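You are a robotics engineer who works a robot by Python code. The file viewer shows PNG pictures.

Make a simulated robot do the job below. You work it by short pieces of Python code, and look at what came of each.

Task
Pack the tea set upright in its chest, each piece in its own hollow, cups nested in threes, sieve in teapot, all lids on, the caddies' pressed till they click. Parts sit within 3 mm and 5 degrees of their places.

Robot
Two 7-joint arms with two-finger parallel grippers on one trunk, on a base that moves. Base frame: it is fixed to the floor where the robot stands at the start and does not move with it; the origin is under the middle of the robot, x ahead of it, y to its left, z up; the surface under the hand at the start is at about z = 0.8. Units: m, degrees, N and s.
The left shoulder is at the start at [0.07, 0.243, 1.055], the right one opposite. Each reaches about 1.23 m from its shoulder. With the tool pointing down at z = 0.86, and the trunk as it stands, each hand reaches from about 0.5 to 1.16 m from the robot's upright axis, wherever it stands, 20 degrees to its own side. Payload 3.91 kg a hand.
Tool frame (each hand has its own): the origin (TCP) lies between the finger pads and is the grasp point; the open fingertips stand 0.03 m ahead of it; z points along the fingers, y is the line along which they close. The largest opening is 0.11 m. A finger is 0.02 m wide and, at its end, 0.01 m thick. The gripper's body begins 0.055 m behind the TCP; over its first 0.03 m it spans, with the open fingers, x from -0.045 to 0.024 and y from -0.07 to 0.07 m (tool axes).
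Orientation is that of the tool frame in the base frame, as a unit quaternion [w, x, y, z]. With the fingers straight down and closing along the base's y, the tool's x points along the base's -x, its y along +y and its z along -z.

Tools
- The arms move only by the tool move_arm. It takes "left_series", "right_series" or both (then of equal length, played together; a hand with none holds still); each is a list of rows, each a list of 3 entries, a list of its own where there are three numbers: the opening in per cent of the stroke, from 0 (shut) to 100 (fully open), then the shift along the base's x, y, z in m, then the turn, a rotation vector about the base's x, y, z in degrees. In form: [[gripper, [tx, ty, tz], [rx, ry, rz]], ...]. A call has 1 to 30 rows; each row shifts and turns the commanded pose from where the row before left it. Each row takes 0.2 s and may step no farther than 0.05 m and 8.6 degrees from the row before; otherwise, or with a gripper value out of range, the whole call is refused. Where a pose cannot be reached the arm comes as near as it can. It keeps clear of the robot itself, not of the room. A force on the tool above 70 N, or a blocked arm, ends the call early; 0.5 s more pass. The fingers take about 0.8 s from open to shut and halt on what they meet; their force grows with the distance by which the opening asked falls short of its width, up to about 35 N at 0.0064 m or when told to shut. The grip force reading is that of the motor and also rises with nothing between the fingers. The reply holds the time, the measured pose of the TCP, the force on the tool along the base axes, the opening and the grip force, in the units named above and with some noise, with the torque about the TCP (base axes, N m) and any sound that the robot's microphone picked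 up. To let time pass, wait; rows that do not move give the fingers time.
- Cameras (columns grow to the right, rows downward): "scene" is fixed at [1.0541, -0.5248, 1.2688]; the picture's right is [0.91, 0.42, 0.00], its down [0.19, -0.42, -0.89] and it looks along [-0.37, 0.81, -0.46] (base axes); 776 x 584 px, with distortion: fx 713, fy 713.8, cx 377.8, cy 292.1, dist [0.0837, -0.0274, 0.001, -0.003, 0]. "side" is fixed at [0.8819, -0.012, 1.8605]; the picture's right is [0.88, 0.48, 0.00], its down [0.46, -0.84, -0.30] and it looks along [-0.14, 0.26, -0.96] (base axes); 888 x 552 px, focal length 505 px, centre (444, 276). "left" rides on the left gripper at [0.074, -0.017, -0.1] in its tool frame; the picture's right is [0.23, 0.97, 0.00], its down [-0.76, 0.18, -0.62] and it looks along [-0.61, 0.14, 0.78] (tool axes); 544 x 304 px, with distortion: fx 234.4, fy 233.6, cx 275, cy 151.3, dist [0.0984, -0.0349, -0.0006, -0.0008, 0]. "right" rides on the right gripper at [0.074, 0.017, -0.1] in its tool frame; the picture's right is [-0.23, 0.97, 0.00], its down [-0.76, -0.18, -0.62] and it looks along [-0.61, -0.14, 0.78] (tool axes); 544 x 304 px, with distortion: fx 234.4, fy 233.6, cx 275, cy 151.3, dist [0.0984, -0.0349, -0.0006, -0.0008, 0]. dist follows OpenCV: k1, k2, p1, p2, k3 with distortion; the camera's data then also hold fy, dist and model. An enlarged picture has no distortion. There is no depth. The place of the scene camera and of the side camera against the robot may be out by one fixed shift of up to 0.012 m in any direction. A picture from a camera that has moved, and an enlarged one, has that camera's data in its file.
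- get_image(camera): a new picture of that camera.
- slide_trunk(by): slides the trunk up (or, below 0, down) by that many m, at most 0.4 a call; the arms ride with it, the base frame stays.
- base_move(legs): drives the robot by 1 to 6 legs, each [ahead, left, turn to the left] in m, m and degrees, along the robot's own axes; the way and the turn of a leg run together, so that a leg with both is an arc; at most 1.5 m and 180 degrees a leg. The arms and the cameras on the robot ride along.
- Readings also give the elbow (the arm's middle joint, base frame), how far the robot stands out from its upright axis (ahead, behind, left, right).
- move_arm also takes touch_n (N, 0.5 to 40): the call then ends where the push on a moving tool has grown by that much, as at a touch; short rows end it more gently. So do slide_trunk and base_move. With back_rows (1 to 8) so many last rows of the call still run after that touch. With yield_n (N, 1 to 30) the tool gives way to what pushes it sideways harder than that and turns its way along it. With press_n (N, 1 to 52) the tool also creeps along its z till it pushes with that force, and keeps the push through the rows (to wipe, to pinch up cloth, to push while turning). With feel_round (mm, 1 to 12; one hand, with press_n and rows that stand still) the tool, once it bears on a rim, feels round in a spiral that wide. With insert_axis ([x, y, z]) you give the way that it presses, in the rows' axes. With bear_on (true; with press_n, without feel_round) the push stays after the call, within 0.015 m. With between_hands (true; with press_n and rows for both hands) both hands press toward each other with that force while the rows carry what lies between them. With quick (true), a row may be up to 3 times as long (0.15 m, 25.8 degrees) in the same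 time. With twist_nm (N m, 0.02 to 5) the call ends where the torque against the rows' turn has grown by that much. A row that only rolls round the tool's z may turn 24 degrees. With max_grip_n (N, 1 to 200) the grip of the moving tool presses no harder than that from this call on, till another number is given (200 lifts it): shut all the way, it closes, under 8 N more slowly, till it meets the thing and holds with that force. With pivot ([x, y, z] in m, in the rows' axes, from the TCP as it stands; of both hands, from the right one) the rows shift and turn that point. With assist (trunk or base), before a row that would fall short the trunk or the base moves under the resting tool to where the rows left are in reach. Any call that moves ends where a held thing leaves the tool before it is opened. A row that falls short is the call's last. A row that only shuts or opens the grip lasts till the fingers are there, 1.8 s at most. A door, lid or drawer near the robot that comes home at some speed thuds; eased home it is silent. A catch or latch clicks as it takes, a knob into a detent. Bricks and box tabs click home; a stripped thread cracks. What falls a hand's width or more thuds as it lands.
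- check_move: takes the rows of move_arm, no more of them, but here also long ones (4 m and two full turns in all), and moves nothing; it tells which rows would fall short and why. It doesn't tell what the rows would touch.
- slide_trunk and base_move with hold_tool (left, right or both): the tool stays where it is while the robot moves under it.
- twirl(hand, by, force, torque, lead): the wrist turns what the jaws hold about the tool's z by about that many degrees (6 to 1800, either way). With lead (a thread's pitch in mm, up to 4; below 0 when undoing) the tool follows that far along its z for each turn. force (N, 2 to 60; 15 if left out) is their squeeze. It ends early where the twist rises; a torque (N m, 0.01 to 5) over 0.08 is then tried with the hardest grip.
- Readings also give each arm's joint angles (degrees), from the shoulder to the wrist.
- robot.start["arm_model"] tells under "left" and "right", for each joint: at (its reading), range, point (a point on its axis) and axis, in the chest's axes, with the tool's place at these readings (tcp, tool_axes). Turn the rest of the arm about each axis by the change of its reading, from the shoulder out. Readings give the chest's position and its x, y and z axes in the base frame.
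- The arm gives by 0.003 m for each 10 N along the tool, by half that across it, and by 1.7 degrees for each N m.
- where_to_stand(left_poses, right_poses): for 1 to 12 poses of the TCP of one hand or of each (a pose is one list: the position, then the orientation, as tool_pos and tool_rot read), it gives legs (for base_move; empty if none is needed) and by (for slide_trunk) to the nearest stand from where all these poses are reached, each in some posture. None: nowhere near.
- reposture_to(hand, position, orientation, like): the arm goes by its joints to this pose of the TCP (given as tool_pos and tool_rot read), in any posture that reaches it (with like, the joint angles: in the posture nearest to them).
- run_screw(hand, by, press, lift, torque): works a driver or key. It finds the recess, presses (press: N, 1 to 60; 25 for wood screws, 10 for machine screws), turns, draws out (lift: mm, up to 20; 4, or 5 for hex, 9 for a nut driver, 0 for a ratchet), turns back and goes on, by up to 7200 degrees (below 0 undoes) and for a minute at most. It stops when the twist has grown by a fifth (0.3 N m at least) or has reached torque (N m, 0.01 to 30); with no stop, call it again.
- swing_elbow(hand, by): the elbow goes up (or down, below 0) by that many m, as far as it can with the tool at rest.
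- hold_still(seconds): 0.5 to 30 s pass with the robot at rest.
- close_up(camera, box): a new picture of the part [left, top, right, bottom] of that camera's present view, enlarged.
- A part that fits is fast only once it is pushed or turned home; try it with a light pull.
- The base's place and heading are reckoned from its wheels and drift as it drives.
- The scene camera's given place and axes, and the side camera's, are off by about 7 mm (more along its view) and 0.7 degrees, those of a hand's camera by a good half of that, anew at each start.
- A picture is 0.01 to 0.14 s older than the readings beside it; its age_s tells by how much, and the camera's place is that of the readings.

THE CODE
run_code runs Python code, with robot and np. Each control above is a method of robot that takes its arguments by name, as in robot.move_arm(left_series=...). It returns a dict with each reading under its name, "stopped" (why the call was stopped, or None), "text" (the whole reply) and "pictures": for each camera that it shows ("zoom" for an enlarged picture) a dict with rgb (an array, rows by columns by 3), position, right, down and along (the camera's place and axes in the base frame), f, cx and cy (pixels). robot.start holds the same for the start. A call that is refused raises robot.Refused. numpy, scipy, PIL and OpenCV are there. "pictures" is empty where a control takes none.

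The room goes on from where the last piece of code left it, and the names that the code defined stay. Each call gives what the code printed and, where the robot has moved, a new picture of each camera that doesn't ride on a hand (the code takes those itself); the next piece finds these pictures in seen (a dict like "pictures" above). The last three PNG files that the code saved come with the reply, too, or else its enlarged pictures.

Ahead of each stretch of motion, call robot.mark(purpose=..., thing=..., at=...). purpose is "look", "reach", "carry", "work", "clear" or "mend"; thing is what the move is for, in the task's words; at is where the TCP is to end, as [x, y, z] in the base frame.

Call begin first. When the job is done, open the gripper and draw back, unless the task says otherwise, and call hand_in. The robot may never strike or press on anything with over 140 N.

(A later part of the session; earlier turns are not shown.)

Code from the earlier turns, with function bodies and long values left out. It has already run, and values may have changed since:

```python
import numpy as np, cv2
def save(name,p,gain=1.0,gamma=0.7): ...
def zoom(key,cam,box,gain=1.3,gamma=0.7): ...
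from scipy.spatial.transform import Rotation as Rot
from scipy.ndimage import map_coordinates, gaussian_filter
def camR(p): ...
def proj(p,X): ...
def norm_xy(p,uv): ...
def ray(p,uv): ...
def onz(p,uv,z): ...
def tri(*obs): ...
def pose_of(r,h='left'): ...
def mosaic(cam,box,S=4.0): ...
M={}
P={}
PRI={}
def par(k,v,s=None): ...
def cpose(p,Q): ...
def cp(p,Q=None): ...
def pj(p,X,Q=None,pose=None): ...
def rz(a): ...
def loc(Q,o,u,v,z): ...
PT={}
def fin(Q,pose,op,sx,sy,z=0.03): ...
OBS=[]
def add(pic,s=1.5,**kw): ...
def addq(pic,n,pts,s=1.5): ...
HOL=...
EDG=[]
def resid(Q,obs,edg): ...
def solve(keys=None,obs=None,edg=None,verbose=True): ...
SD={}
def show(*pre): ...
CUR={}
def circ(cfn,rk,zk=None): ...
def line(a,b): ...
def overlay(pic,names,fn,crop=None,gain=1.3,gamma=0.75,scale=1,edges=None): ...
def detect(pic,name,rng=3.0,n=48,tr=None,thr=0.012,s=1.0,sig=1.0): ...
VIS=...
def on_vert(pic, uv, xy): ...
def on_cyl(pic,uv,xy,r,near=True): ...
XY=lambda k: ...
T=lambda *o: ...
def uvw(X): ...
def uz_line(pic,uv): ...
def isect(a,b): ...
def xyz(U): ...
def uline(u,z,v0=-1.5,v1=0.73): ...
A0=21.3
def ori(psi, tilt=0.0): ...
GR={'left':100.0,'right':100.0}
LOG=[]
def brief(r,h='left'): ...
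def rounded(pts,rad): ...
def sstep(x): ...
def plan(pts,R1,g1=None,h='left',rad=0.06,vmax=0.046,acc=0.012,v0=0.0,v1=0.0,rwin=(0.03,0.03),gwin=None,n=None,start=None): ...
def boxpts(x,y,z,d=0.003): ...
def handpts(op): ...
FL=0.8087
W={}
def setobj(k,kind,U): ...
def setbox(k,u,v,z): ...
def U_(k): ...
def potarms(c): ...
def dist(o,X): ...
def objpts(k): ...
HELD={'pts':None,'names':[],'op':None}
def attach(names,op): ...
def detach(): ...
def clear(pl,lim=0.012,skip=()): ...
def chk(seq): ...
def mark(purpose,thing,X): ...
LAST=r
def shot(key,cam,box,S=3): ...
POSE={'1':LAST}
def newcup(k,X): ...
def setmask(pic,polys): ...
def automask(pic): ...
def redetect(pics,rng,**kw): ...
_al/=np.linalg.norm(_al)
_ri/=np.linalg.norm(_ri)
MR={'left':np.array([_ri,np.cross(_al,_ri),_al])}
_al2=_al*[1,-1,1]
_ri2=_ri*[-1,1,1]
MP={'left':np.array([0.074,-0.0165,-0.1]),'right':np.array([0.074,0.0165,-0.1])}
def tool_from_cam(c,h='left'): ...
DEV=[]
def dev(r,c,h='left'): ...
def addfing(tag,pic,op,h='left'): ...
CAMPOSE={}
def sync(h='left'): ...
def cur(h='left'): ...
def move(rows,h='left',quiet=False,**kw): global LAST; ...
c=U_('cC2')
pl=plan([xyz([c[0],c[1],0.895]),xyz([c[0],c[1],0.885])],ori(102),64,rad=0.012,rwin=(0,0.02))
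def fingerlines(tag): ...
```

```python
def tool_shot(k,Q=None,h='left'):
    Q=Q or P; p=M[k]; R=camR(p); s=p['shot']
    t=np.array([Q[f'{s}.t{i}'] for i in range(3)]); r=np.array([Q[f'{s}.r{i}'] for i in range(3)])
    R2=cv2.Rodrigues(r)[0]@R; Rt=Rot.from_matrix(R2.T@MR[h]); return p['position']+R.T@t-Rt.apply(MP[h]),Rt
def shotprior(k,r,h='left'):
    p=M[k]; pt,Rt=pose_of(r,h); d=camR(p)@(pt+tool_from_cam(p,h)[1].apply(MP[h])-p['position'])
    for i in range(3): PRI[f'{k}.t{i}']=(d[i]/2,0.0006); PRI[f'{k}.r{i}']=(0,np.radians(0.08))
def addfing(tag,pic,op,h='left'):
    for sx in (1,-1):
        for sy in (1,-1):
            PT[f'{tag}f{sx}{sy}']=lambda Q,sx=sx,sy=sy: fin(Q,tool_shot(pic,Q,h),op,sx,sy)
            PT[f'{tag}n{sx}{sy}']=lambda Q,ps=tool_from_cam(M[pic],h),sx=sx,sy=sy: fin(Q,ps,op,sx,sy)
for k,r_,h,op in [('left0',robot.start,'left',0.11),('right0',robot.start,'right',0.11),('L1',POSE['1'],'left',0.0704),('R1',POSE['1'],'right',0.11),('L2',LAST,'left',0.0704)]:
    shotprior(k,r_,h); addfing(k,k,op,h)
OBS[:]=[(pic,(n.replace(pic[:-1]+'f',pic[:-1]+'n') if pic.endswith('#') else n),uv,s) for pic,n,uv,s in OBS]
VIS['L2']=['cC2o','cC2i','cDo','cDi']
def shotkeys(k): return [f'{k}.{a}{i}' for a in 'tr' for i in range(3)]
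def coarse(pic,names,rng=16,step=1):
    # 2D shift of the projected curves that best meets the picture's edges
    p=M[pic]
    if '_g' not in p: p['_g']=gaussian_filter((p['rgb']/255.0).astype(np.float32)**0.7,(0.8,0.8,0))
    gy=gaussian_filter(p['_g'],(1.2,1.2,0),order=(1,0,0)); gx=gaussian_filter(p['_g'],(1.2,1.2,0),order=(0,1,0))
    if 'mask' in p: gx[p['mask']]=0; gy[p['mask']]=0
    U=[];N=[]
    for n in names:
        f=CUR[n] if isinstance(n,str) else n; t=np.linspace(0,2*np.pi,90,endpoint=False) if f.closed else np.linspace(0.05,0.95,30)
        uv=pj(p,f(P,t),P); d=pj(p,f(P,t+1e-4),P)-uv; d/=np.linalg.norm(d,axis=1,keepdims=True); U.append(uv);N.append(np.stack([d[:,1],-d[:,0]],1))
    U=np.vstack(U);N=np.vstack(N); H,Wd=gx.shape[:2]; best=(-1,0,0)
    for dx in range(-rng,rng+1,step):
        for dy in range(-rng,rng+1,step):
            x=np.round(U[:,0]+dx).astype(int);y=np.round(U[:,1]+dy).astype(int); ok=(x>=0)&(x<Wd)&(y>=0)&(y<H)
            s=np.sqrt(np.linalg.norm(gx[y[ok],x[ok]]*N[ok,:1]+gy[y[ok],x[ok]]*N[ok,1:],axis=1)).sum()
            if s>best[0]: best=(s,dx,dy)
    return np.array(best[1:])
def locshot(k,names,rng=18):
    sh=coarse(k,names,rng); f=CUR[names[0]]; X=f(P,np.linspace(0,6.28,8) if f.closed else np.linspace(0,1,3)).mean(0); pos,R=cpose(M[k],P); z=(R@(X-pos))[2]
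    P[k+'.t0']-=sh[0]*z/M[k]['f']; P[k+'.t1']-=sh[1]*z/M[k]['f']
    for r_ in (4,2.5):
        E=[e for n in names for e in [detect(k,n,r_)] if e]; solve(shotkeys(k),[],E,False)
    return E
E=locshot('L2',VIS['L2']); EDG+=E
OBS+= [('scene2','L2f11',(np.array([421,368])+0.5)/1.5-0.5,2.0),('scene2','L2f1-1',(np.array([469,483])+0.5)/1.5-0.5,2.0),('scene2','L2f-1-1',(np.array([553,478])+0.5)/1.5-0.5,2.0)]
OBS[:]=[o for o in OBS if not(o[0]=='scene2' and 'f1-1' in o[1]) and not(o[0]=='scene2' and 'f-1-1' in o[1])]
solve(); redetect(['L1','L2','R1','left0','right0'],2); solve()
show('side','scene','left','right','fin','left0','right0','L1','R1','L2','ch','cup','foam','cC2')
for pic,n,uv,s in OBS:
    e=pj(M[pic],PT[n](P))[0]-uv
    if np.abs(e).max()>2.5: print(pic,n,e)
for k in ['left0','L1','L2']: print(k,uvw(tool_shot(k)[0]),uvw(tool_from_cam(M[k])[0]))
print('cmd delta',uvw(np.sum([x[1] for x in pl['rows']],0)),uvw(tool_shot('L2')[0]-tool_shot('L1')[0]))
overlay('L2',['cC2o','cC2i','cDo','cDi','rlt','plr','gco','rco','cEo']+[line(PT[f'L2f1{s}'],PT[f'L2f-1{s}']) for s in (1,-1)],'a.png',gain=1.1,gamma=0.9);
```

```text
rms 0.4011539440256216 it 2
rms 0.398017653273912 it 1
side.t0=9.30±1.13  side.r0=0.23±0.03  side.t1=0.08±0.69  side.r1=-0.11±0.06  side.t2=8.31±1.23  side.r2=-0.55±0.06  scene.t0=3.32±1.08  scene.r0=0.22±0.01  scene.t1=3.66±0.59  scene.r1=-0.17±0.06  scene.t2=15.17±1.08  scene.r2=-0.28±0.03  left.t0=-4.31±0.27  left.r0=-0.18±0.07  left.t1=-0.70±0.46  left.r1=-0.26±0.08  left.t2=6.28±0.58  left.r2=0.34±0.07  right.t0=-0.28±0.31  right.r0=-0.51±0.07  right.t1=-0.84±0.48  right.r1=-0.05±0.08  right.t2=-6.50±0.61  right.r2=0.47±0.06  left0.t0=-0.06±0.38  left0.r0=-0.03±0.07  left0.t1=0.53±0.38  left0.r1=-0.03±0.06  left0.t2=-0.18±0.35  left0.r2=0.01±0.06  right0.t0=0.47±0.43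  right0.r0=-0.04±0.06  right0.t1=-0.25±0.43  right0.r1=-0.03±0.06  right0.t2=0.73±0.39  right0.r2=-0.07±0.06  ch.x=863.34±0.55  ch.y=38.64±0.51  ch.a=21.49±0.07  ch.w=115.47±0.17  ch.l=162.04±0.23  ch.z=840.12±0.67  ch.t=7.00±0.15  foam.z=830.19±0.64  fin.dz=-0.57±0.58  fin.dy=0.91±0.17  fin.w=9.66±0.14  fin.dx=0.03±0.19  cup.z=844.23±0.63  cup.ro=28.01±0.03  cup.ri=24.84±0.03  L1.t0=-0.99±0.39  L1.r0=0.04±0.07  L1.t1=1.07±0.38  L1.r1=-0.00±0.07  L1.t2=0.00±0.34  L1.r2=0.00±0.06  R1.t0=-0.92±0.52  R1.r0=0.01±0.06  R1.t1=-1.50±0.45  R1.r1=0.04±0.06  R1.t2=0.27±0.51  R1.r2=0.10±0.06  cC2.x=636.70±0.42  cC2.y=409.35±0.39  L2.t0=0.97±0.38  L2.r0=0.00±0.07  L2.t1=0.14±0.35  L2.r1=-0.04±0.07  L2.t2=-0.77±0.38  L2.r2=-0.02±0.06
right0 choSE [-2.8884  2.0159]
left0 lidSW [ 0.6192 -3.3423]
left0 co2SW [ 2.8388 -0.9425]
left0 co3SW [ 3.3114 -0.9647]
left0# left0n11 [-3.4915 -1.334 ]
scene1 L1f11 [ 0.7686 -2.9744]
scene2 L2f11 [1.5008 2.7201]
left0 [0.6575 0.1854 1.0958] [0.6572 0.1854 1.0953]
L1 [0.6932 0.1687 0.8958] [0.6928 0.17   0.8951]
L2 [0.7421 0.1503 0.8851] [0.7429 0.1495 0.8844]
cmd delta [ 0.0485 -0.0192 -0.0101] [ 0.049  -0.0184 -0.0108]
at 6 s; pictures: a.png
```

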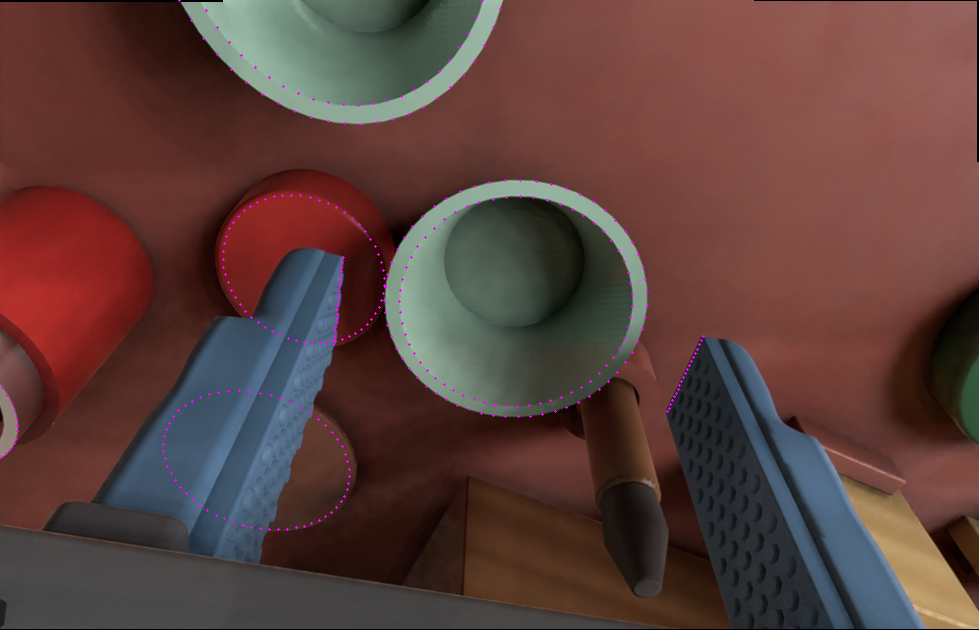

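```python
def move(rows,h='left',quiet=False,**kw):
    global LAST
    p0,R0=cur(h)
    r=robot.move_arm(**{h+'_series':rows},**kw); LAST=r; GR[h]=rows[-1][0]; LOG.append(r['text']); pc,Rc=sync(h); pr_,Rr=pose_of(r,h)
    want=p0+np.sum([x[1] for x in rows],0); Rw=R0
    for x in rows: Rw=Rot.from_rotvec(np.radians(x[2]))*Rw
    pm=(pc+pr_)/2; Rm=Rot.concatenate([Rc,Rr]).mean(); e=pm-want; er=np.degrees((Rm*Rw.inv()).magnitude())
    free=r['stopped'] is None and np.abs(e).max()<0.0025 and 'press_n' not in kw
    p=want+0.25*e if free else pm; R=Rot.concatenate([Rw,Rw,Rm]).mean() if (free and er<0.4) else Rm
    CAMPOSE[h]=(p,R)
    if not quiet:
        m=Rm.as_matrix(); y=m[:,1]
        print(f"t={r['time_s']} stop={r['stopped']} uvz={uvw(p)} meas-want={(uvw(e)*1000).round(1)} psi={np.degrees(np.arctan2(y[1],y[0]))-A0:.2f} tilt={np.degrees(uvw(m[:,2])[:2]).round(2)} F={r[h+'_wrist_force']} open={r[h+'_opening']} grip={r[h+'_grip_force']} j={r[h+'_joint angles']}")
        known=('time_s','left_','right_','trunk','robot x','stands','chest','left joints allow','right joints allow')
        for l in r['text'].split('\n'):
            if l.strip() and not l.startswith(known): print('   |',l)
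    return r
CAMPOSE['left']=(tool_shot('L2')[0],ori(102))
TIP=0.0294
def grip(U,R,force):
    pl=plan([xyz(U)],R,rad=0.005,acc=0.008,rwin=(0,0)); clear(pl,0.004)
    return move(pl['rows']+[[GR['left'],[0,0,0],[0,0,0]],[0,[0,0,0],[0,0,0]]],max_grip_n=force)
c=U_('cC2'); print(c)
r=grip([c[0],c[1],c[2]-0.007+TIP],ori(102),10)
shot('L3','left',[100,0,440,215],3); automask('L3'); shotprior('L3',r)
overlay('L3',['cC2o','cC2i','cDo','cDi'],'a.png',gain=1.1,gamma=0.9);
```

```text
[0.7419 0.1501 0.8442]
4 rows; near: 
t=8.6 stop=None uvz=[0.7423 0.1508 0.8691] meas-want=[0.4 0.6 2.5] psi=102.12 tilt=[-0.06  0.23] F=[0.1, 0.7, 1.1] open=0.0543 grip=8.2 j=[68.6, 71.4, -64.5, 120.0, 86.5, -97.8, 80.2]
at 9 s; pictures: scene, side, a.png
```

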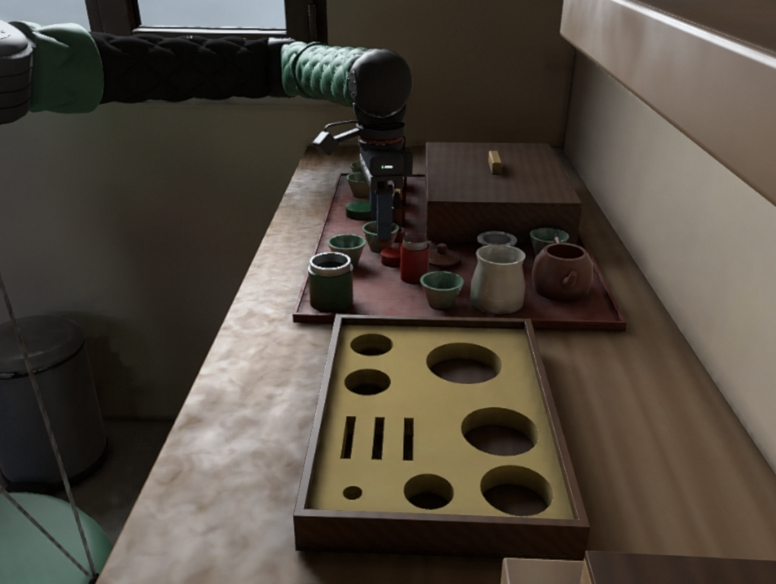

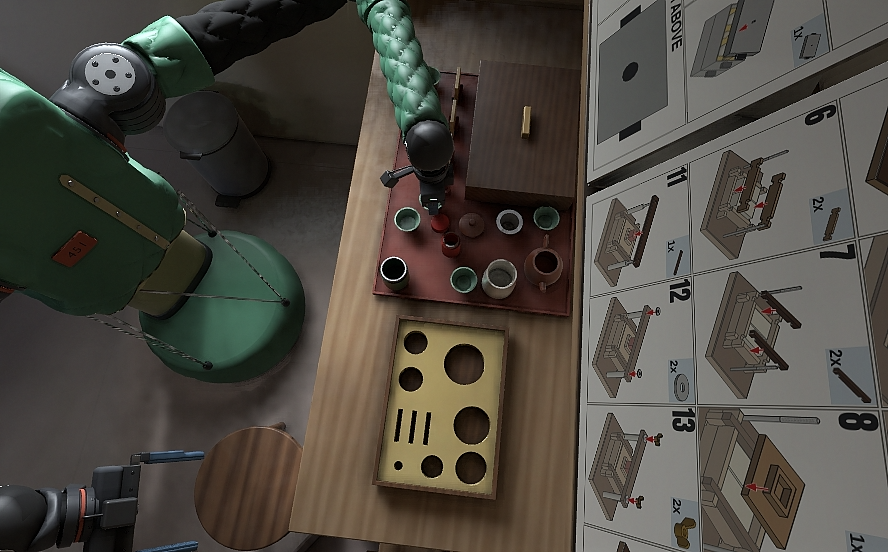

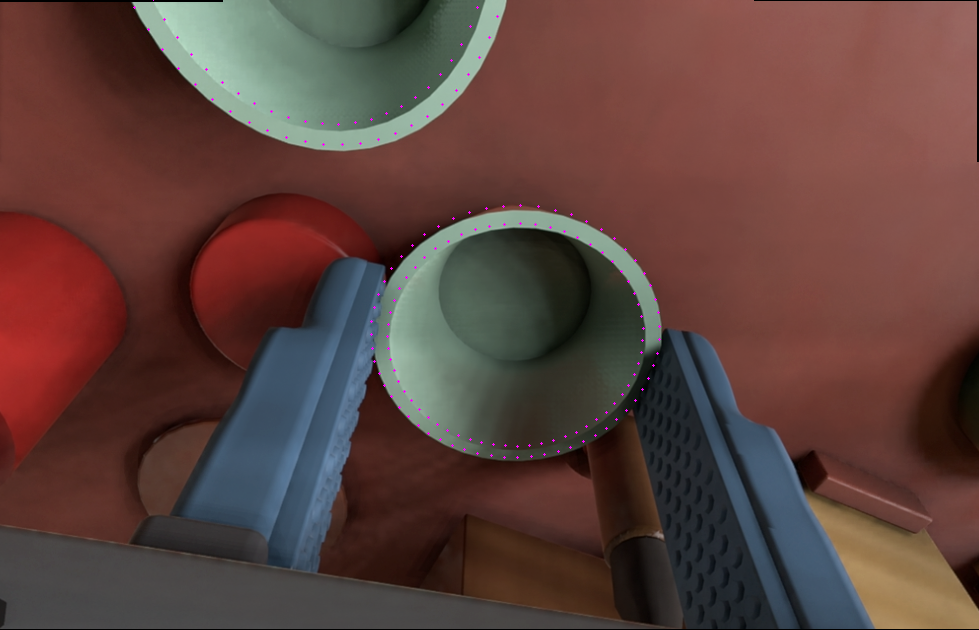

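```python
def heldcirc(k,r,dz=0.0,pre='H'):
    # circle of a held thing, fixed in the tool frame; dz is along the thing's own downward axis
    def fn(Q,t):
        p,R=tool_shot(k,Q); rr=Q[r] if isinstance(r,str) else r
        Rh=Rot.from_rotvec([Q[pre+'.r0'],Q[pre+'.r1'],0])
        return p+R.apply(Rh.apply(np.stack([rr*np.cos(t),rr*np.sin(t),np.full(len(t),dz)],1))+[Q[pre+'.x'],Q[pre+'.y'],Q[pre+'.z']])
    fn.closed=True; return fn
def fitheld(k,curves,x0,rng=14,tilt=1.0,zs=0.002):
    for a,v in zip('xyz',x0): par('H.'+a,v,zs if a=='z' else 0.004)
    par('H.r0',0,np.radians(tilt));par('H.r1',0,np.radians(tilt))
    sh=coarse(k,curves,rng); pos,R=cpose(M[k],P); p,Rt=tool_shot(k); X=p+Rt.apply(x0); z=(R@(X-pos))[2]
    d=onz(cp(M[k]),pj(M[k],X,P)+sh,X[2])[0]-X; d=Rt.inv().apply(d); P['H.x']+=d[0];P['H.y']+=d[1]
    for r_ in (4,2.5,2):
        E=[e for n in curves for e in [detect(k,n,r_,n=72)] if e]; solve(['H.x','H.y','H.z','H.r0','H.r1'],[],E,False)
    rr=resid(P,[],E); print('held mm',np.array([P['H.'+a] for a in 'xyz'])*1000,'sd',np.array([SD['H.'+a] for a in 'xyz'])*1000,'tilt',np.degrees([P['H.r0'],P['H.r1']]),'rms',rr.std().round(2),len(rr))
    return np.array([P['H.'+a] for a in 'xyz']),E
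E=locshot('L3',['cDo','cDi']); print(uvw(tool_shot('L3')[0]),uvw(tool_from_cam(M['L3'])[0]),uvw(pose_of(LAST)[0]))
hc=[heldcirc('L3','cup.ro'),heldcirc('L3','cup.ri')]
H,E2=fitheld('L3',hc,[0,0,0.023])
p,R=tool_shot('L3'); print(uvw(p+R.apply(H)))
shot('scene3','scene',[320,170,449,267],6); addfing('L3','L3',0.0543)
overlay('scene3',hc+['cDo']+fingerlines('L3'),'b.png',gain=1.6,gamma=0.65,scale=1.3)
overlay('L3',hc+['cDo','cDi'],'a.png',gain=1.1,gamma=0.9);
```

```text
[0.7422 0.1504 0.8686] [0.7429 0.1511 0.8688] [0.7418 0.1504 0.8695]
held mm [ 0.7712 -0.3512 23.8629] sd [0.0785 0.0383 0.1569] tilt [0.3328 0.057 ] rms 0.36 124
[0.7415 0.1499 0.8448]
at 9 s; pictures: b.png, a.png
```

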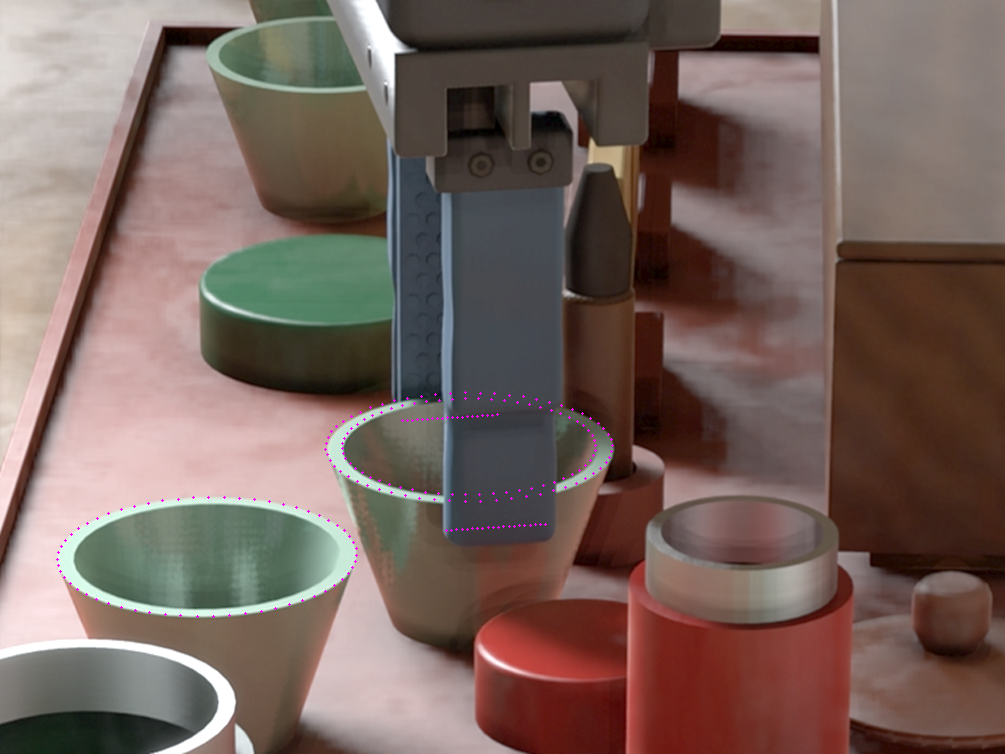

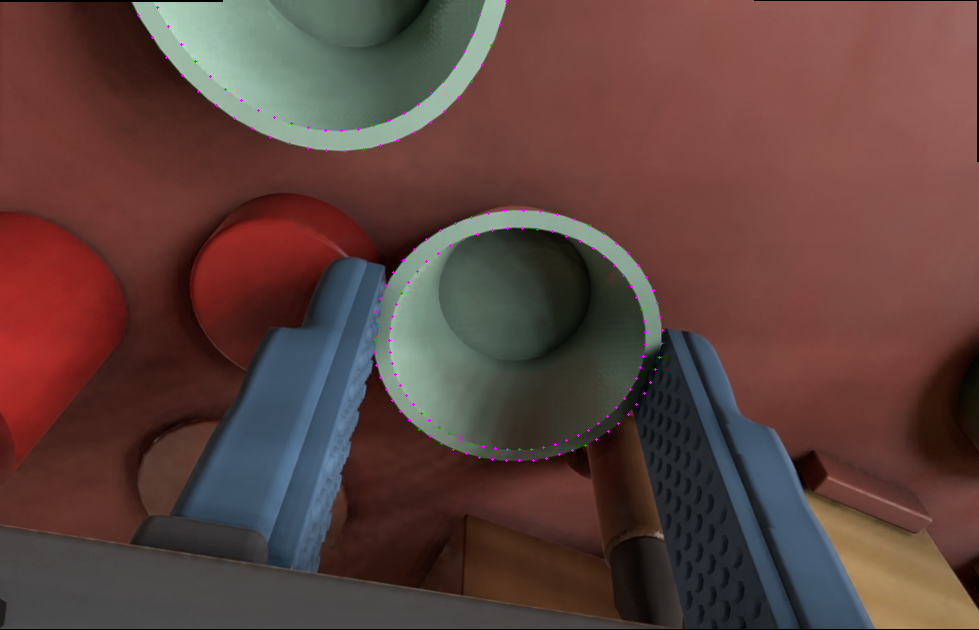

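```python
CAMPOSE['left']=(tool_shot('L3')[0],cur()[1])
FL=0.8083
attach(['cC'],0.056)
def carry(Utarget,R,ztop,rad=0.05,g1=None,via=(),lim=0.012,go=True,skip=(),**kw):
    u0=uvw(cur()[0]); pts=[xyz([u0[0],u0[1],ztop])]+[xyz(v) for v in via]+[xyz([Utarget[0],Utarget[1],ztop]),xyz(Utarget)]
    pl=plan(pts,R,g1,rad=rad,**kw); res=clear(pl,lim,skip); return pl
def tcp_for(Uobj,R,H): return uvw(xyz(Uobj)-R.apply(H))
h2=U_('hc2'); R=ori(70); Uf=tcp_for([h2[0],h2[1],P['cup.z']],R,H); print(Uf)
pl=carry(Uf+[0,0,0.012],R,0.965,rad=0.055,rwin=(0.06,0.06))
```

```text
[ 0.749  -0.2396  0.8681]
17 rows; near: held-rl 11.1@1, held-br 10.0@1, held-brs 9.8@1, held-tray 2.0@1, held-foam -10.7@17
at 9 s; pictures: none, as the robot has not moved
```

```python
_dist0=dist
def dist(o,X):
    if o[0]!='foam': return _dist0(o,X)
    d=_dist0(('box',o[1],o[2]),X); inh=np.full(len(X),-1.0)
    for c,r in o[3]: inh=np.maximum(inh,r-np.linalg.norm(X[:,:2]-c,axis=1))
    for c,hw in o[4]: inh=np.maximum(inh,(hw-np.abs(X[:,:2]-c)).min(1))
    return np.where(inh>0,np.minimum(np.hypot(inh,np.maximum(d,0)),X[:,2]-FL+0.002),d)
def slotU(i): return uvw(loc(P,'ch',P[f'sl{i}.u'],P['sl.v'],P['foam.z']))
W['foam']=('foam',W['foam'][1],W['foam'][2],[(U_(k)[:2],P[k+'.r']) for k in HOL],[(slotU(i)[:2],np.array([P['sl.w'],P['sl.l']])) for i in (1,2,3)])
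clear(pl)
mark('carry','first cup',xyz(Uf))
r=move(pl['rows'])
NS=[3]
def look(box=[60,0,480,215],S=3):
    NS[0]+=1; k=f'L{NS[0]}'; shot(k,'left',box,S); automask(k); shotprior(k,LAST)
    # start from the running estimate of the hand's pose
    p=M[k]; d=camR(p)@(cur()[0]-tool_from_cam(p)[0])
    for i in range(3): P[f'{k}.t{i}']=d[i]; PRI[f'{k}.t{i}']=(0.5*(PRI[f'{k}.t{i}'][0]+d[i]),0.0008)
    return k
k=look([0,0,544,215])
overlay(k,list(HOL)+[heldcirc(k,'cup.ro')],'a.png',gain=1.1,gamma=0.9);
```

```text
17 rows; near: held-rl 11.1@1, held-br 10.0@1, held-brs 9.8@1, held-tray 2.0@1, held-foam 3.1@17
t=13.2 stop=None uvz=[ 0.7492 -0.24    0.8797] meas-want=[ 0.8 -1.5 -1.5] psi=69.93 tilt=[-0.02  0.01] F=[0.4, 0.2, 0.6] open=0.0543 grip=8.1 j=[83.3, 31.0, -78.6, 98.9, 85.1, -98.4, 68.2]
at 13 s; pictures: scene, side, a.png
```

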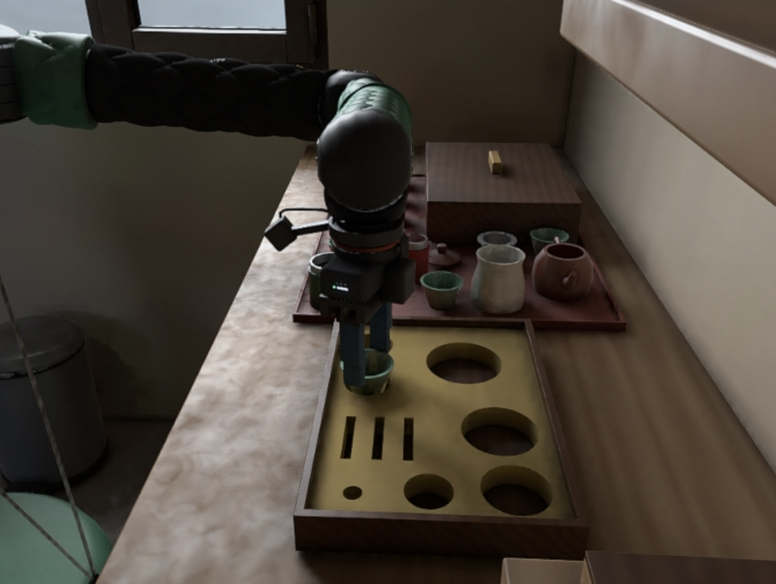

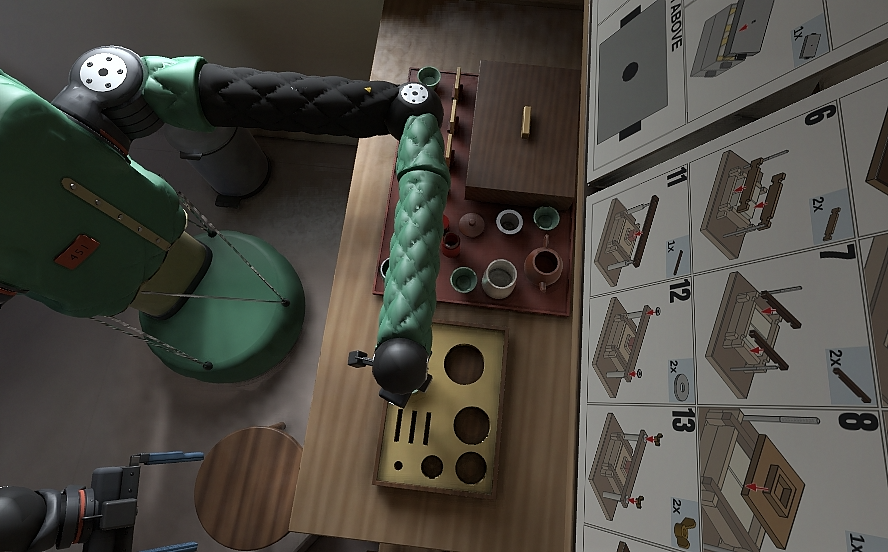

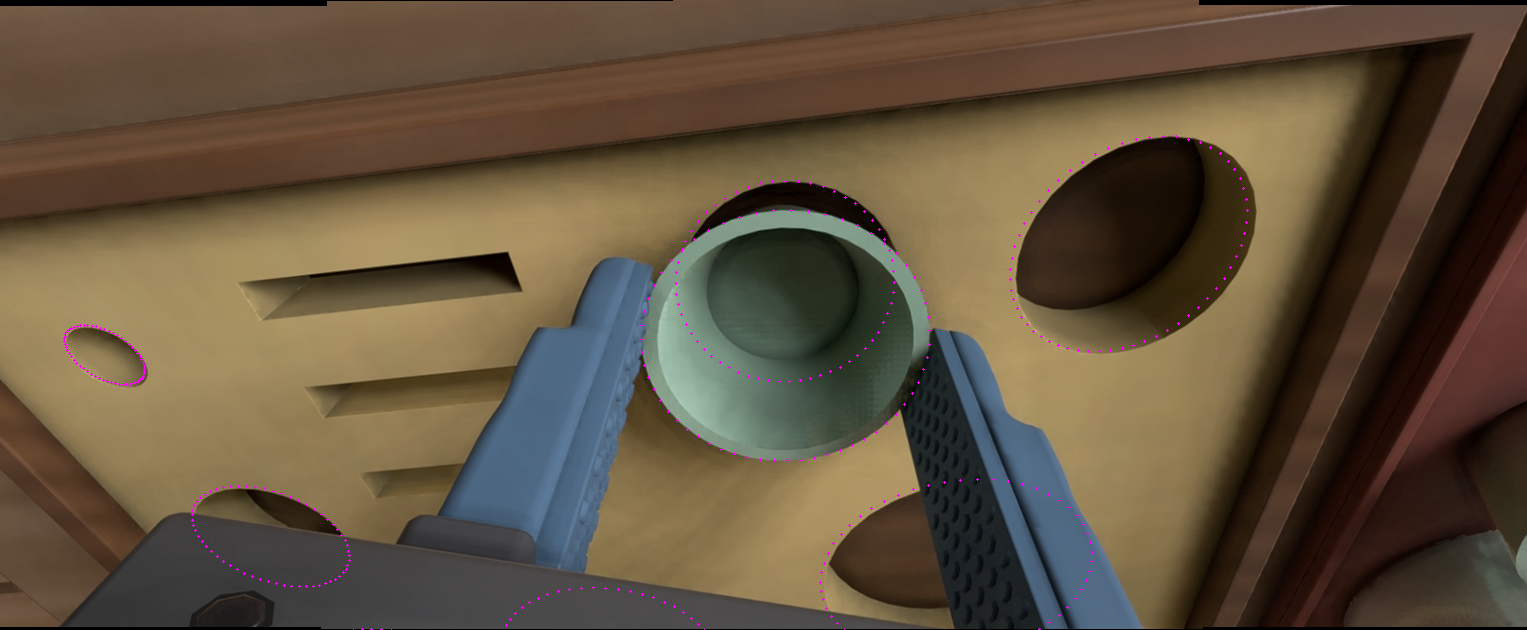

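```python
for i in (1,2,3):
    for a,b in [('NW','NE'),('NE','SE'),('SE','SW'),('SW','NW')]:
        CUR[f'sl{i}{a}{b}']=line(PT[f'sl{i}{a}'],PT[f'sl{i}{b}']); CUR[f'co{i}{a}{b}']=line(PT[f'co{i}{a}'],PT[f'co{i}{b}'])
for a,b in [('NW','NE'),('NE','SE'),('SE','SW'),('SW','NW')]:
    for n in ('chi','cho','lid'): CUR[n+a+b]=line(PT[n+a],PT[n+b])
SLOTS=[f'sl{i}{s}' for i in (1,2,3) for s in ('NWNE','NESE','SESW','SWNW')]
def hullmask(k,X,grow=9):
    p=M[k]; pos,R=cpose(p,P); X=X[((X-pos)@R[2])>0.02]
    if len(X)<3: return
    uv=np.clip(pj(p,X,P),-5000,5000); m=np.zeros(p['rgb'].shape[:2],np.uint8); cv2.fillConvexPoly(m,cv2.convexHull(uv.astype(np.int32)),1)
    p['mask']=p.get('mask',False)|(cv2.dilate(m,np.ones((2*grow+1,2*grow+1)))>0)
INCH=[]
def occl(k,names=(),held=True,zmin=0.830):
    if held and HELD['pts'] is not None:
        p,R=cur(); X=p+R.apply(HELD['pts']); hullmask(k,X[X[:,2]>zmin])
    for n in names:
        if n in HELD['names']: continue
        X=xyz(objpts(n)); hullmask(k,X[X[:,2]>zmin])
def locchest(k,rng=10,extra=()):
    automask(k); occl(k,INCH); names=list(HOL)+SLOTS+list(extra)
    sh=coarse(k,names,rng); pos,R=cpose(M[k],P); z=0.19
    P[k+'.t0']-=sh[0]*z/M[k]['f']; P[k+'.t1']-=sh[1]*z/M[k]['f']
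    for r_ in (5,3,2):
        E=[e for n in names for e in [detect(k,n,r_,n=(60 if CUR[n].closed else (6 if n[-4:] in('NWNE','SESW') and n[:2]=='sl' else 20)),thr=0.015)] if e]; solve(shotkeys(k),[],E,False)
    rr=resid(P,[],E); p,R=tool_shot(k)
    print(k,'hand',uvw(p),'vs est mm',(uvw(p-cur()[0])*1000).round(1),'rms',rr.std().round(2),len(rr),'sd',(np.array([SD[f'{k}.t{i}'] for i in range(3)])*1000).round(2))
    automask(k); return E
E=locchest(k); EDG+=E; VIS[k]=[]
solve(); show('left','right','fin','ch','cup','foam','sl','sl1','sl2','sl3',k,*HOL)
print(uvw(tool_shot(k)[0]),U_('hc2'))
overlay(k,[],'a.png',gain=1.1,gamma=0.9,edges=E)
for e in E:
    rr=resid(P,[],[e]); print(e['name'],len(rr),rr.mean().round(2),rr.std().round(2),end='; ')
hc=[heldcirc(k,'cup.ro'),heldcirc(k,'cup.ri')]; H,_=fitheld(k,hc,H)
```

```text
L4 hand [ 0.7491 -0.2411  0.8787] vs est mm [-0.1 -1.1 -1. ] rms 0.36 270 sd [0.13 0.15 0.05]
rms 0.39381359886089784 it 1
left.t0=-4.27±0.25  left.r0=-0.16±0.06  left.t1=-0.80±0.45  left.r1=-0.23±0.06  left.t2=6.36±0.57  left.r2=0.35±0.06  right.t0=-0.29±0.30  right.r0=-0.51±0.07  right.t1=-0.89±0.47  right.r1=-0.06±0.08  right.t2=-6.39±0.60  right.r2=0.48±0.06  ch.x=863.38±0.50  ch.y=38.80±0.47  ch.a=21.50±0.07  ch.w=115.45±0.17  ch.l=162.01±0.22  ch.z=840.13±0.66  ch.t=7.00±0.15  foam.z=830.20±0.63  sl1.u=-81.99±0.15  sl2.u=-54.06±0.14  sl3.u=-26.07±0.14  sl.v=-51.80±0.23  sl.w=4.67±0.03  sl.l=30.76±0.06  fin.dz=-0.49±0.57  fin.dy=0.89±0.17  fin.w=9.66±0.14  fin.dx=0.03±0.19  cup.z=844.22±0.63  hc1.u=-70.10±0.16  hc1.v=112.04±0.25  hc2.u=-70.11±0.14  hc2.v=38.13±0.22  hpot.u=32.84±0.14  hpot.v=80.01±0.23  hjug.u=59.91±0.13  hjug.v=-35.93±0.22  hg.u=65.94±0.14  hg.v=-113.94±0.24  hr.u=-8.10±0.13  hr.v=-119.85±0.24  hb.u=-72.05±0.15  hb.v=-124.83±0.25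  cup.ro=28.00±0.03  cup.ri=24.83±0.03  hc1.r=24.31±0.04  hc2.r=24.28±0.04  hpot.r=41.17±0.06  hjug.r=36.17±0.05  hg.r=30.24±0.04  hr.r=21.14±0.04  hb.r=8.25±0.02  L4.t0=0.54±0.40  L4.r0=0.01±0.06  L4.t1=-0.33±0.38  L4.r1=0.05±0.06  L4.t2=-0.16±0.37  L4.r2=-0.01±0.05
[ 0.7492 -0.241   0.8788] [ 0.7483 -0.2396  0.8302]
hc1 60 0.1 0.23; hc2 16 0.1 0.18; hpot 11 -0.07 0.55; hr 12 -0.15 0.2; hb 60 0.07 0.48; sl1NWNE 6 -0.16 0.14; sl1NESE 20 -0.02 0.05; sl1SESW 6 -0.12 0.16; sl1SWNW 20 -0.02 0.16; sl2NESE 15 0.09 0.09; sl2SESW 6 0.21 0.36; sl2SWNW 17 0.03 0.06; sl3NESE 6 0.23 0.17; sl3SESW 6 0.12 0.34; sl3SWNW 9 -0.04 0.05; held mm [ 0.773  -0.3249 23.9906] sd [0.0758 0.0384 0.1502] tilt [0.5304 0.0494] rms 0.44 131
at 13 s; pictures: a.png
```

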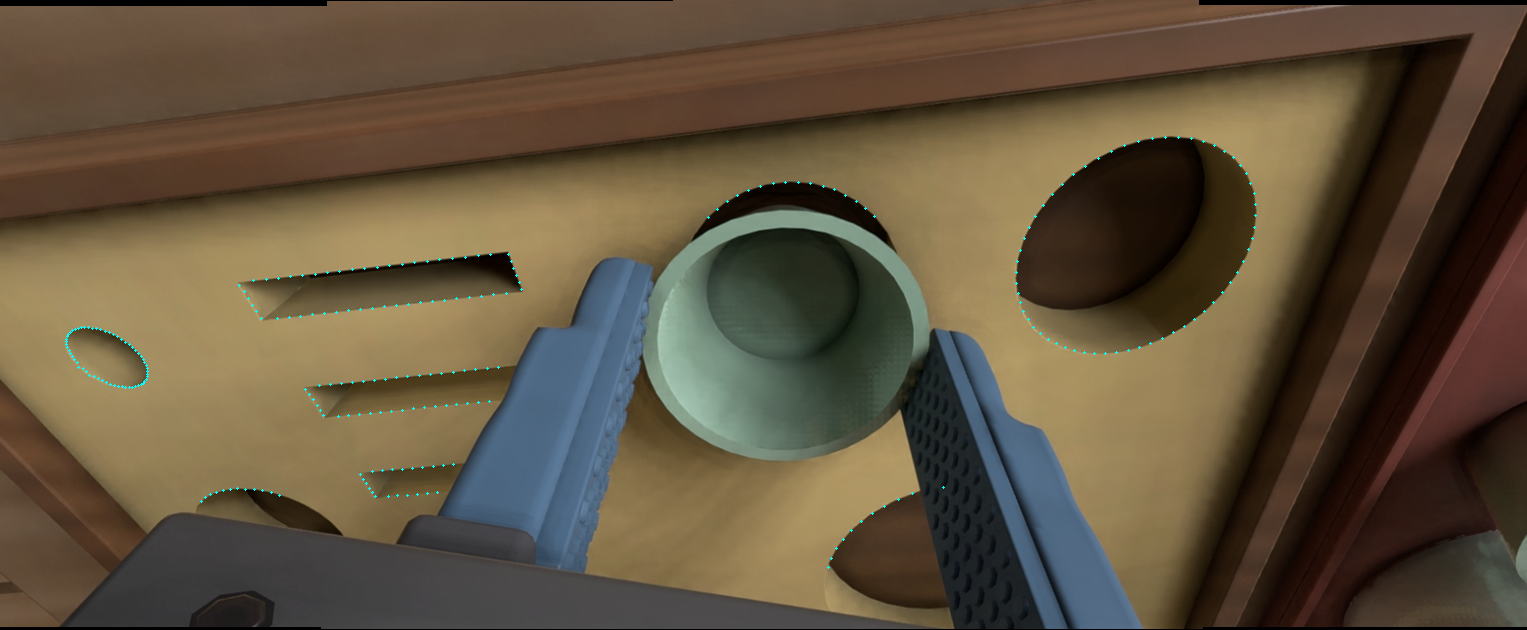

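```python
def lower(Uf,R=None,over=0.0015,touch=3.0,step=0.004,**kw):
    p0,R0=cur(); d=xyz(Uf)-p0; dz=d[2]-over; n=max(2,int(np.ceil(-dz/step))); g=GR['left']
    rv=np.zeros(3) if R is None else np.degrees((R*R0.inv()).as_rotvec())
    rows=[[g,[float(d[0]*(i==0)),float(d[1]*(i==0)),float(dz/n)],[float(x*(i==0)) for x in rv]] for i in range(n)]
    return move(rows,touch_n=touch,**kw)
CAMPOSE['left']=(tool_shot(k)[0],cur()[1]); h2=U_('hc2')
Uf=tcp_for([h2[0],h2[1],P['cup.z']],cur()[1],H); print(Uf)
r=lower(Uf)
print(r['text'])
k=look(); E=locchest(k); hc=[heldcirc(k,'cup.ro'),heldcirc(k,'cup.ri')]; H,_=fitheld(k,hc,H); p,R=tool_shot(k); print('rim',uvw(p+R.apply(H)))
overlay(k,hc,'a.png',gain=1.1,gamma=0.9,edges=E);
```

```text
[ 0.7491 -0.2395  0.8682]
t=14.8 stop=stopped in row 4 (left hand): the force on the tool changed by as much as was asked; the commanded pose now lies on the row's line, as far along as the tool got uvz=[ 0.7482 -0.2395  0.8694] meas-want=[-0.9  0.1  2.7] psi=69.92 tilt=[ 0.02 -0.02] F=[1.6, 0.5, 0.3] open=0.0543 grip=7.1 j=[82.6, 31.2, -78.8, 99.3, 84.5, -97.9, 68.3]
   | stopped in row 4 (left hand): the force on the tool changed by as much as was asked; the commanded pose now lies on the row's line, as far along as the tool got
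time_s: 14.8
left_tool_pos: [0.7842, 0.0483, 0.8693]
left_tool_rot: [0.0, -0.01, 1.0, 0.0]
left_wrist_force: [1.6, 0.5, 0.3]
left_torque: [0.0, -0.05, 0.01]
left_opening: 0.0543
left_grip_force: 7.1
left_joint angles: [82.6, 31.2, -78.8, 99.3, 84.5, -97.9, 68.3]
left_elbow: [0.5481, 0.4909, 0.9983]
right_tool_pos: [0.6, -0.2738, 1.0714]
right_tool_rot: [0.39, -0.246, 0.88, 0.113]
right_wrist_force: [0.3, 0.1, 0.7]
right_torque: [0.01, 0.01, -0.02]
right_opening: 0.1097
right_grip_force: 0.2
right_joint angles: [92.2, 76.9, -69.9, 138.5, -99.3, 63.3, -144.4]
right_elbow: [0.2274, -0.7612, 1.0729]
left joints allow a turn about the tool's z of: [240.0, -100.0]
trunk travel left (down, up): [-0.498, 0.442]
robot x, y, heading: [-0.0012, 0.0013, -0.1]
stands out: [0.84, 0.27, 0.575, 0.849]
chest position: [0.0087, -0.0021, 1.0534]
chest axes: [[1.0, 0.0, -0.0087], [0.0, 1.0, 0.0023], [0.0087, -0.0023, 1.0]]
stopped in row 4 (left hand): the force on the tool changed by as much as was asked; the commanded pose now lies on the row's line, as far along as the tool got
L5 hand [ 0.7476 -0.2396  0.8689] vs est mm [-0.6 -0.2 -0.4] rms 0.31 167 sd [0.16 0.16 0.06]
held mm [ 0.7434 -0.3417 23.9953] sd [0.0764 0.0394 0.1521] tilt [ 0.4627 -0.1571] rms 0.48 128
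rim [ 0.7468 -0.2397  0.8449]
at 15 s; pictures: scene, side, a.png
```

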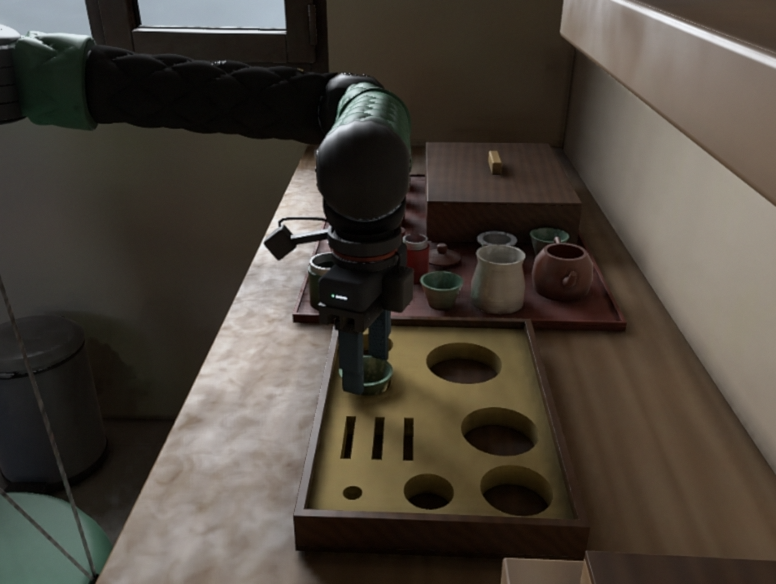

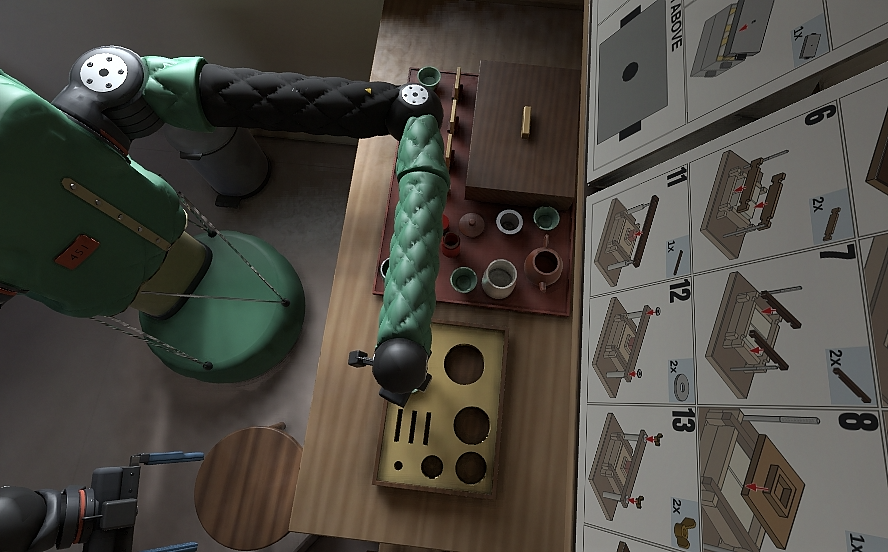

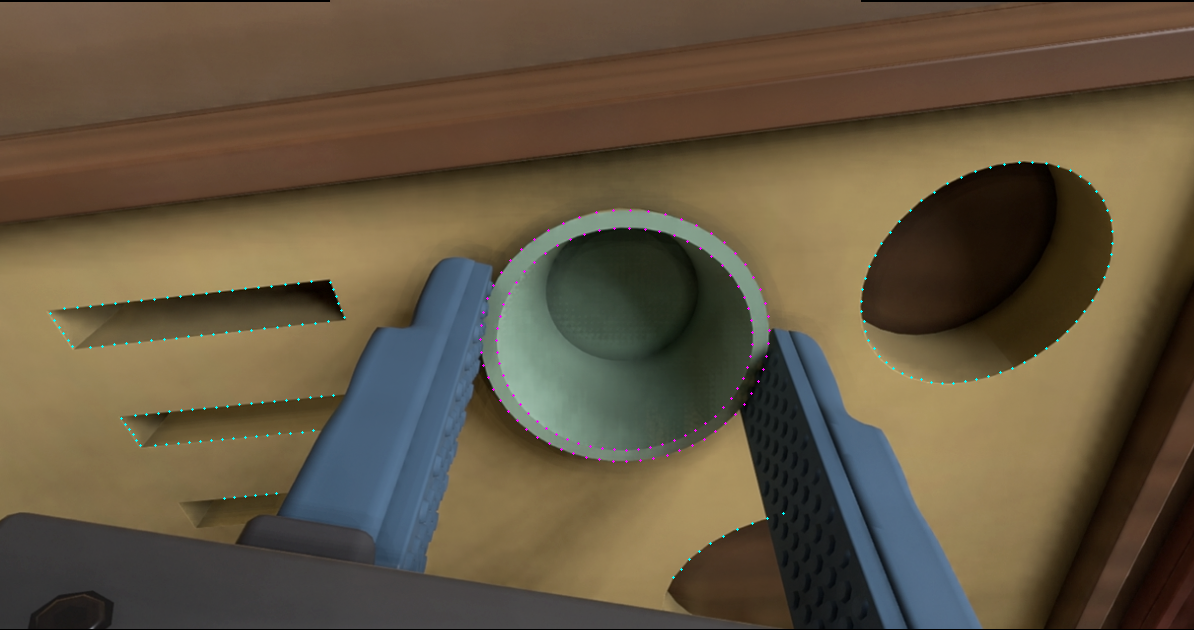

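```python
CAMPOSE['left']=(tool_shot(k)[0],cur()[1])
def release(thing,op):
    mark('clear',thing,cur()[0]); r=move([[op,[0,0,0],[0,0,0]]]); detach(); return r
release('first cup',60)
h2=U_('hc2'); setobj('cC','cup',[h2[0],h2[1],FL]); INCH.append('cC')
def reach(thing,Ug,R,op,ztop,pre=0.018,go=True,**kw):
    pl=carry(np.array(Ug)+[0,0,pre],R,ztop,g1=op,**kw)
    if go: mark('reach',thing,xyz(Ug)); move(pl['rows'])
    return pl
def locobj(k,names,rng=20):
    E=locshot(k,names,rng); rr=resid(P,[],E); p,R=tool_shot(k); d=uvw(p-cur()[0])*1000
    print(k,'hand',uvw(p),'vs est mm',d.round(1),'rms',rr.std().round(2),len(rr))
    return E,(np.abs(d).max()<3.5 and rr.std()<0.9 and len(rr)>40)
c=U_('cD'); Ug=[c[0],c[1],c[2]-0.007+TIP]
pl=reach('second cup',Ug,ori(70),64,0.935,go=False,rad=0.045)
```

```text
t=15.3 stop=None uvz=[ 0.7478 -0.2398  0.8688] meas-want=[ 0.8 -0.5 -0.6] psi=69.93 tilt=[0.02 0.04] F=[-0.7, 0.2, 0.1] open=0.0662 grip=0.0 j=[82.6, 31.2, -78.9, 99.2, 84.5, -97.9, 68.2]
14 rows; near: hand-cC 4.7@1, hand-foam 10.1@1, hand-cD 11.8@14
at 15 s; pictures: scene, side
```

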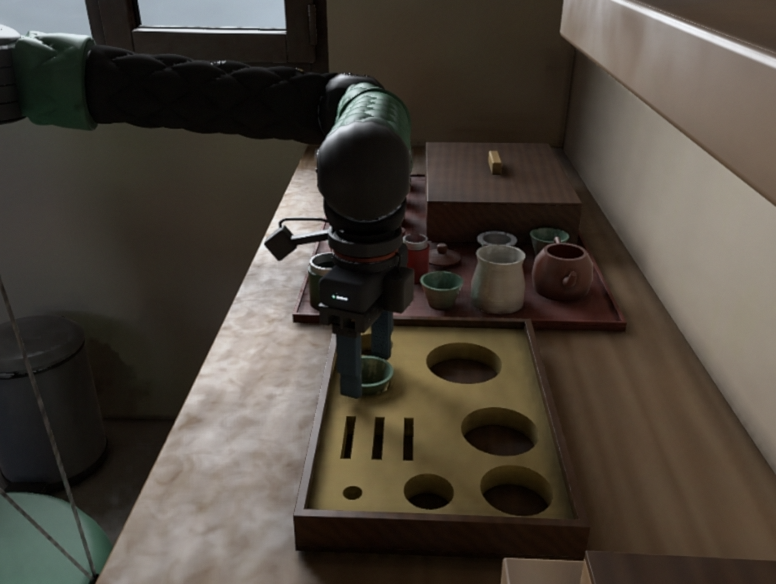

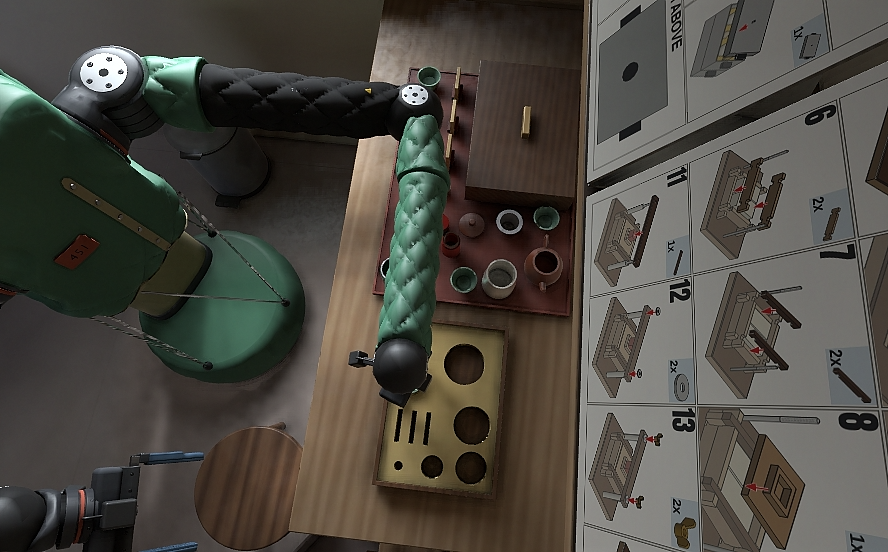

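```python
def safe(res,lim=0.002,ignore=()):
    bad=[(a,b,round(v[0]*1000,1)) for (a,b),v in res.items() if v[0]<lim and b not in ignore]
    assert not bad, bad
safe(clear(pl))
mark('reach','second cup',xyz(Ug)); move(pl['rows'])
k=look(); E,ok=locobj(k,['cDo','cDi']); print(ok)
overlay(k,['cDo','rlt','rco','plr'],'a.png',gain=1.1,gamma=0.9,edges=E);
```

```text
14 rows; near: hand-cC 4.7@1, hand-foam 10.1@1, hand-cD 11.8@14
t=18.9 stop=None uvz=[0.6954 0.0954 0.8852] meas-want=[0.8 1.4 2.2] psi=69.95 tilt=[0.04 0.08] F=[0.8, -0.8, -0.9] open=0.0701 grip=0.0 j=[79.6, 68.6, -74.5, 125.2, 89.9, -96.8, 57.3]
L6 hand [0.6955 0.0965 0.8864] vs est mm [0.1 1.  1.2] rms 0.22 92
True
at 19 s; pictures: scene, side, a.png
```

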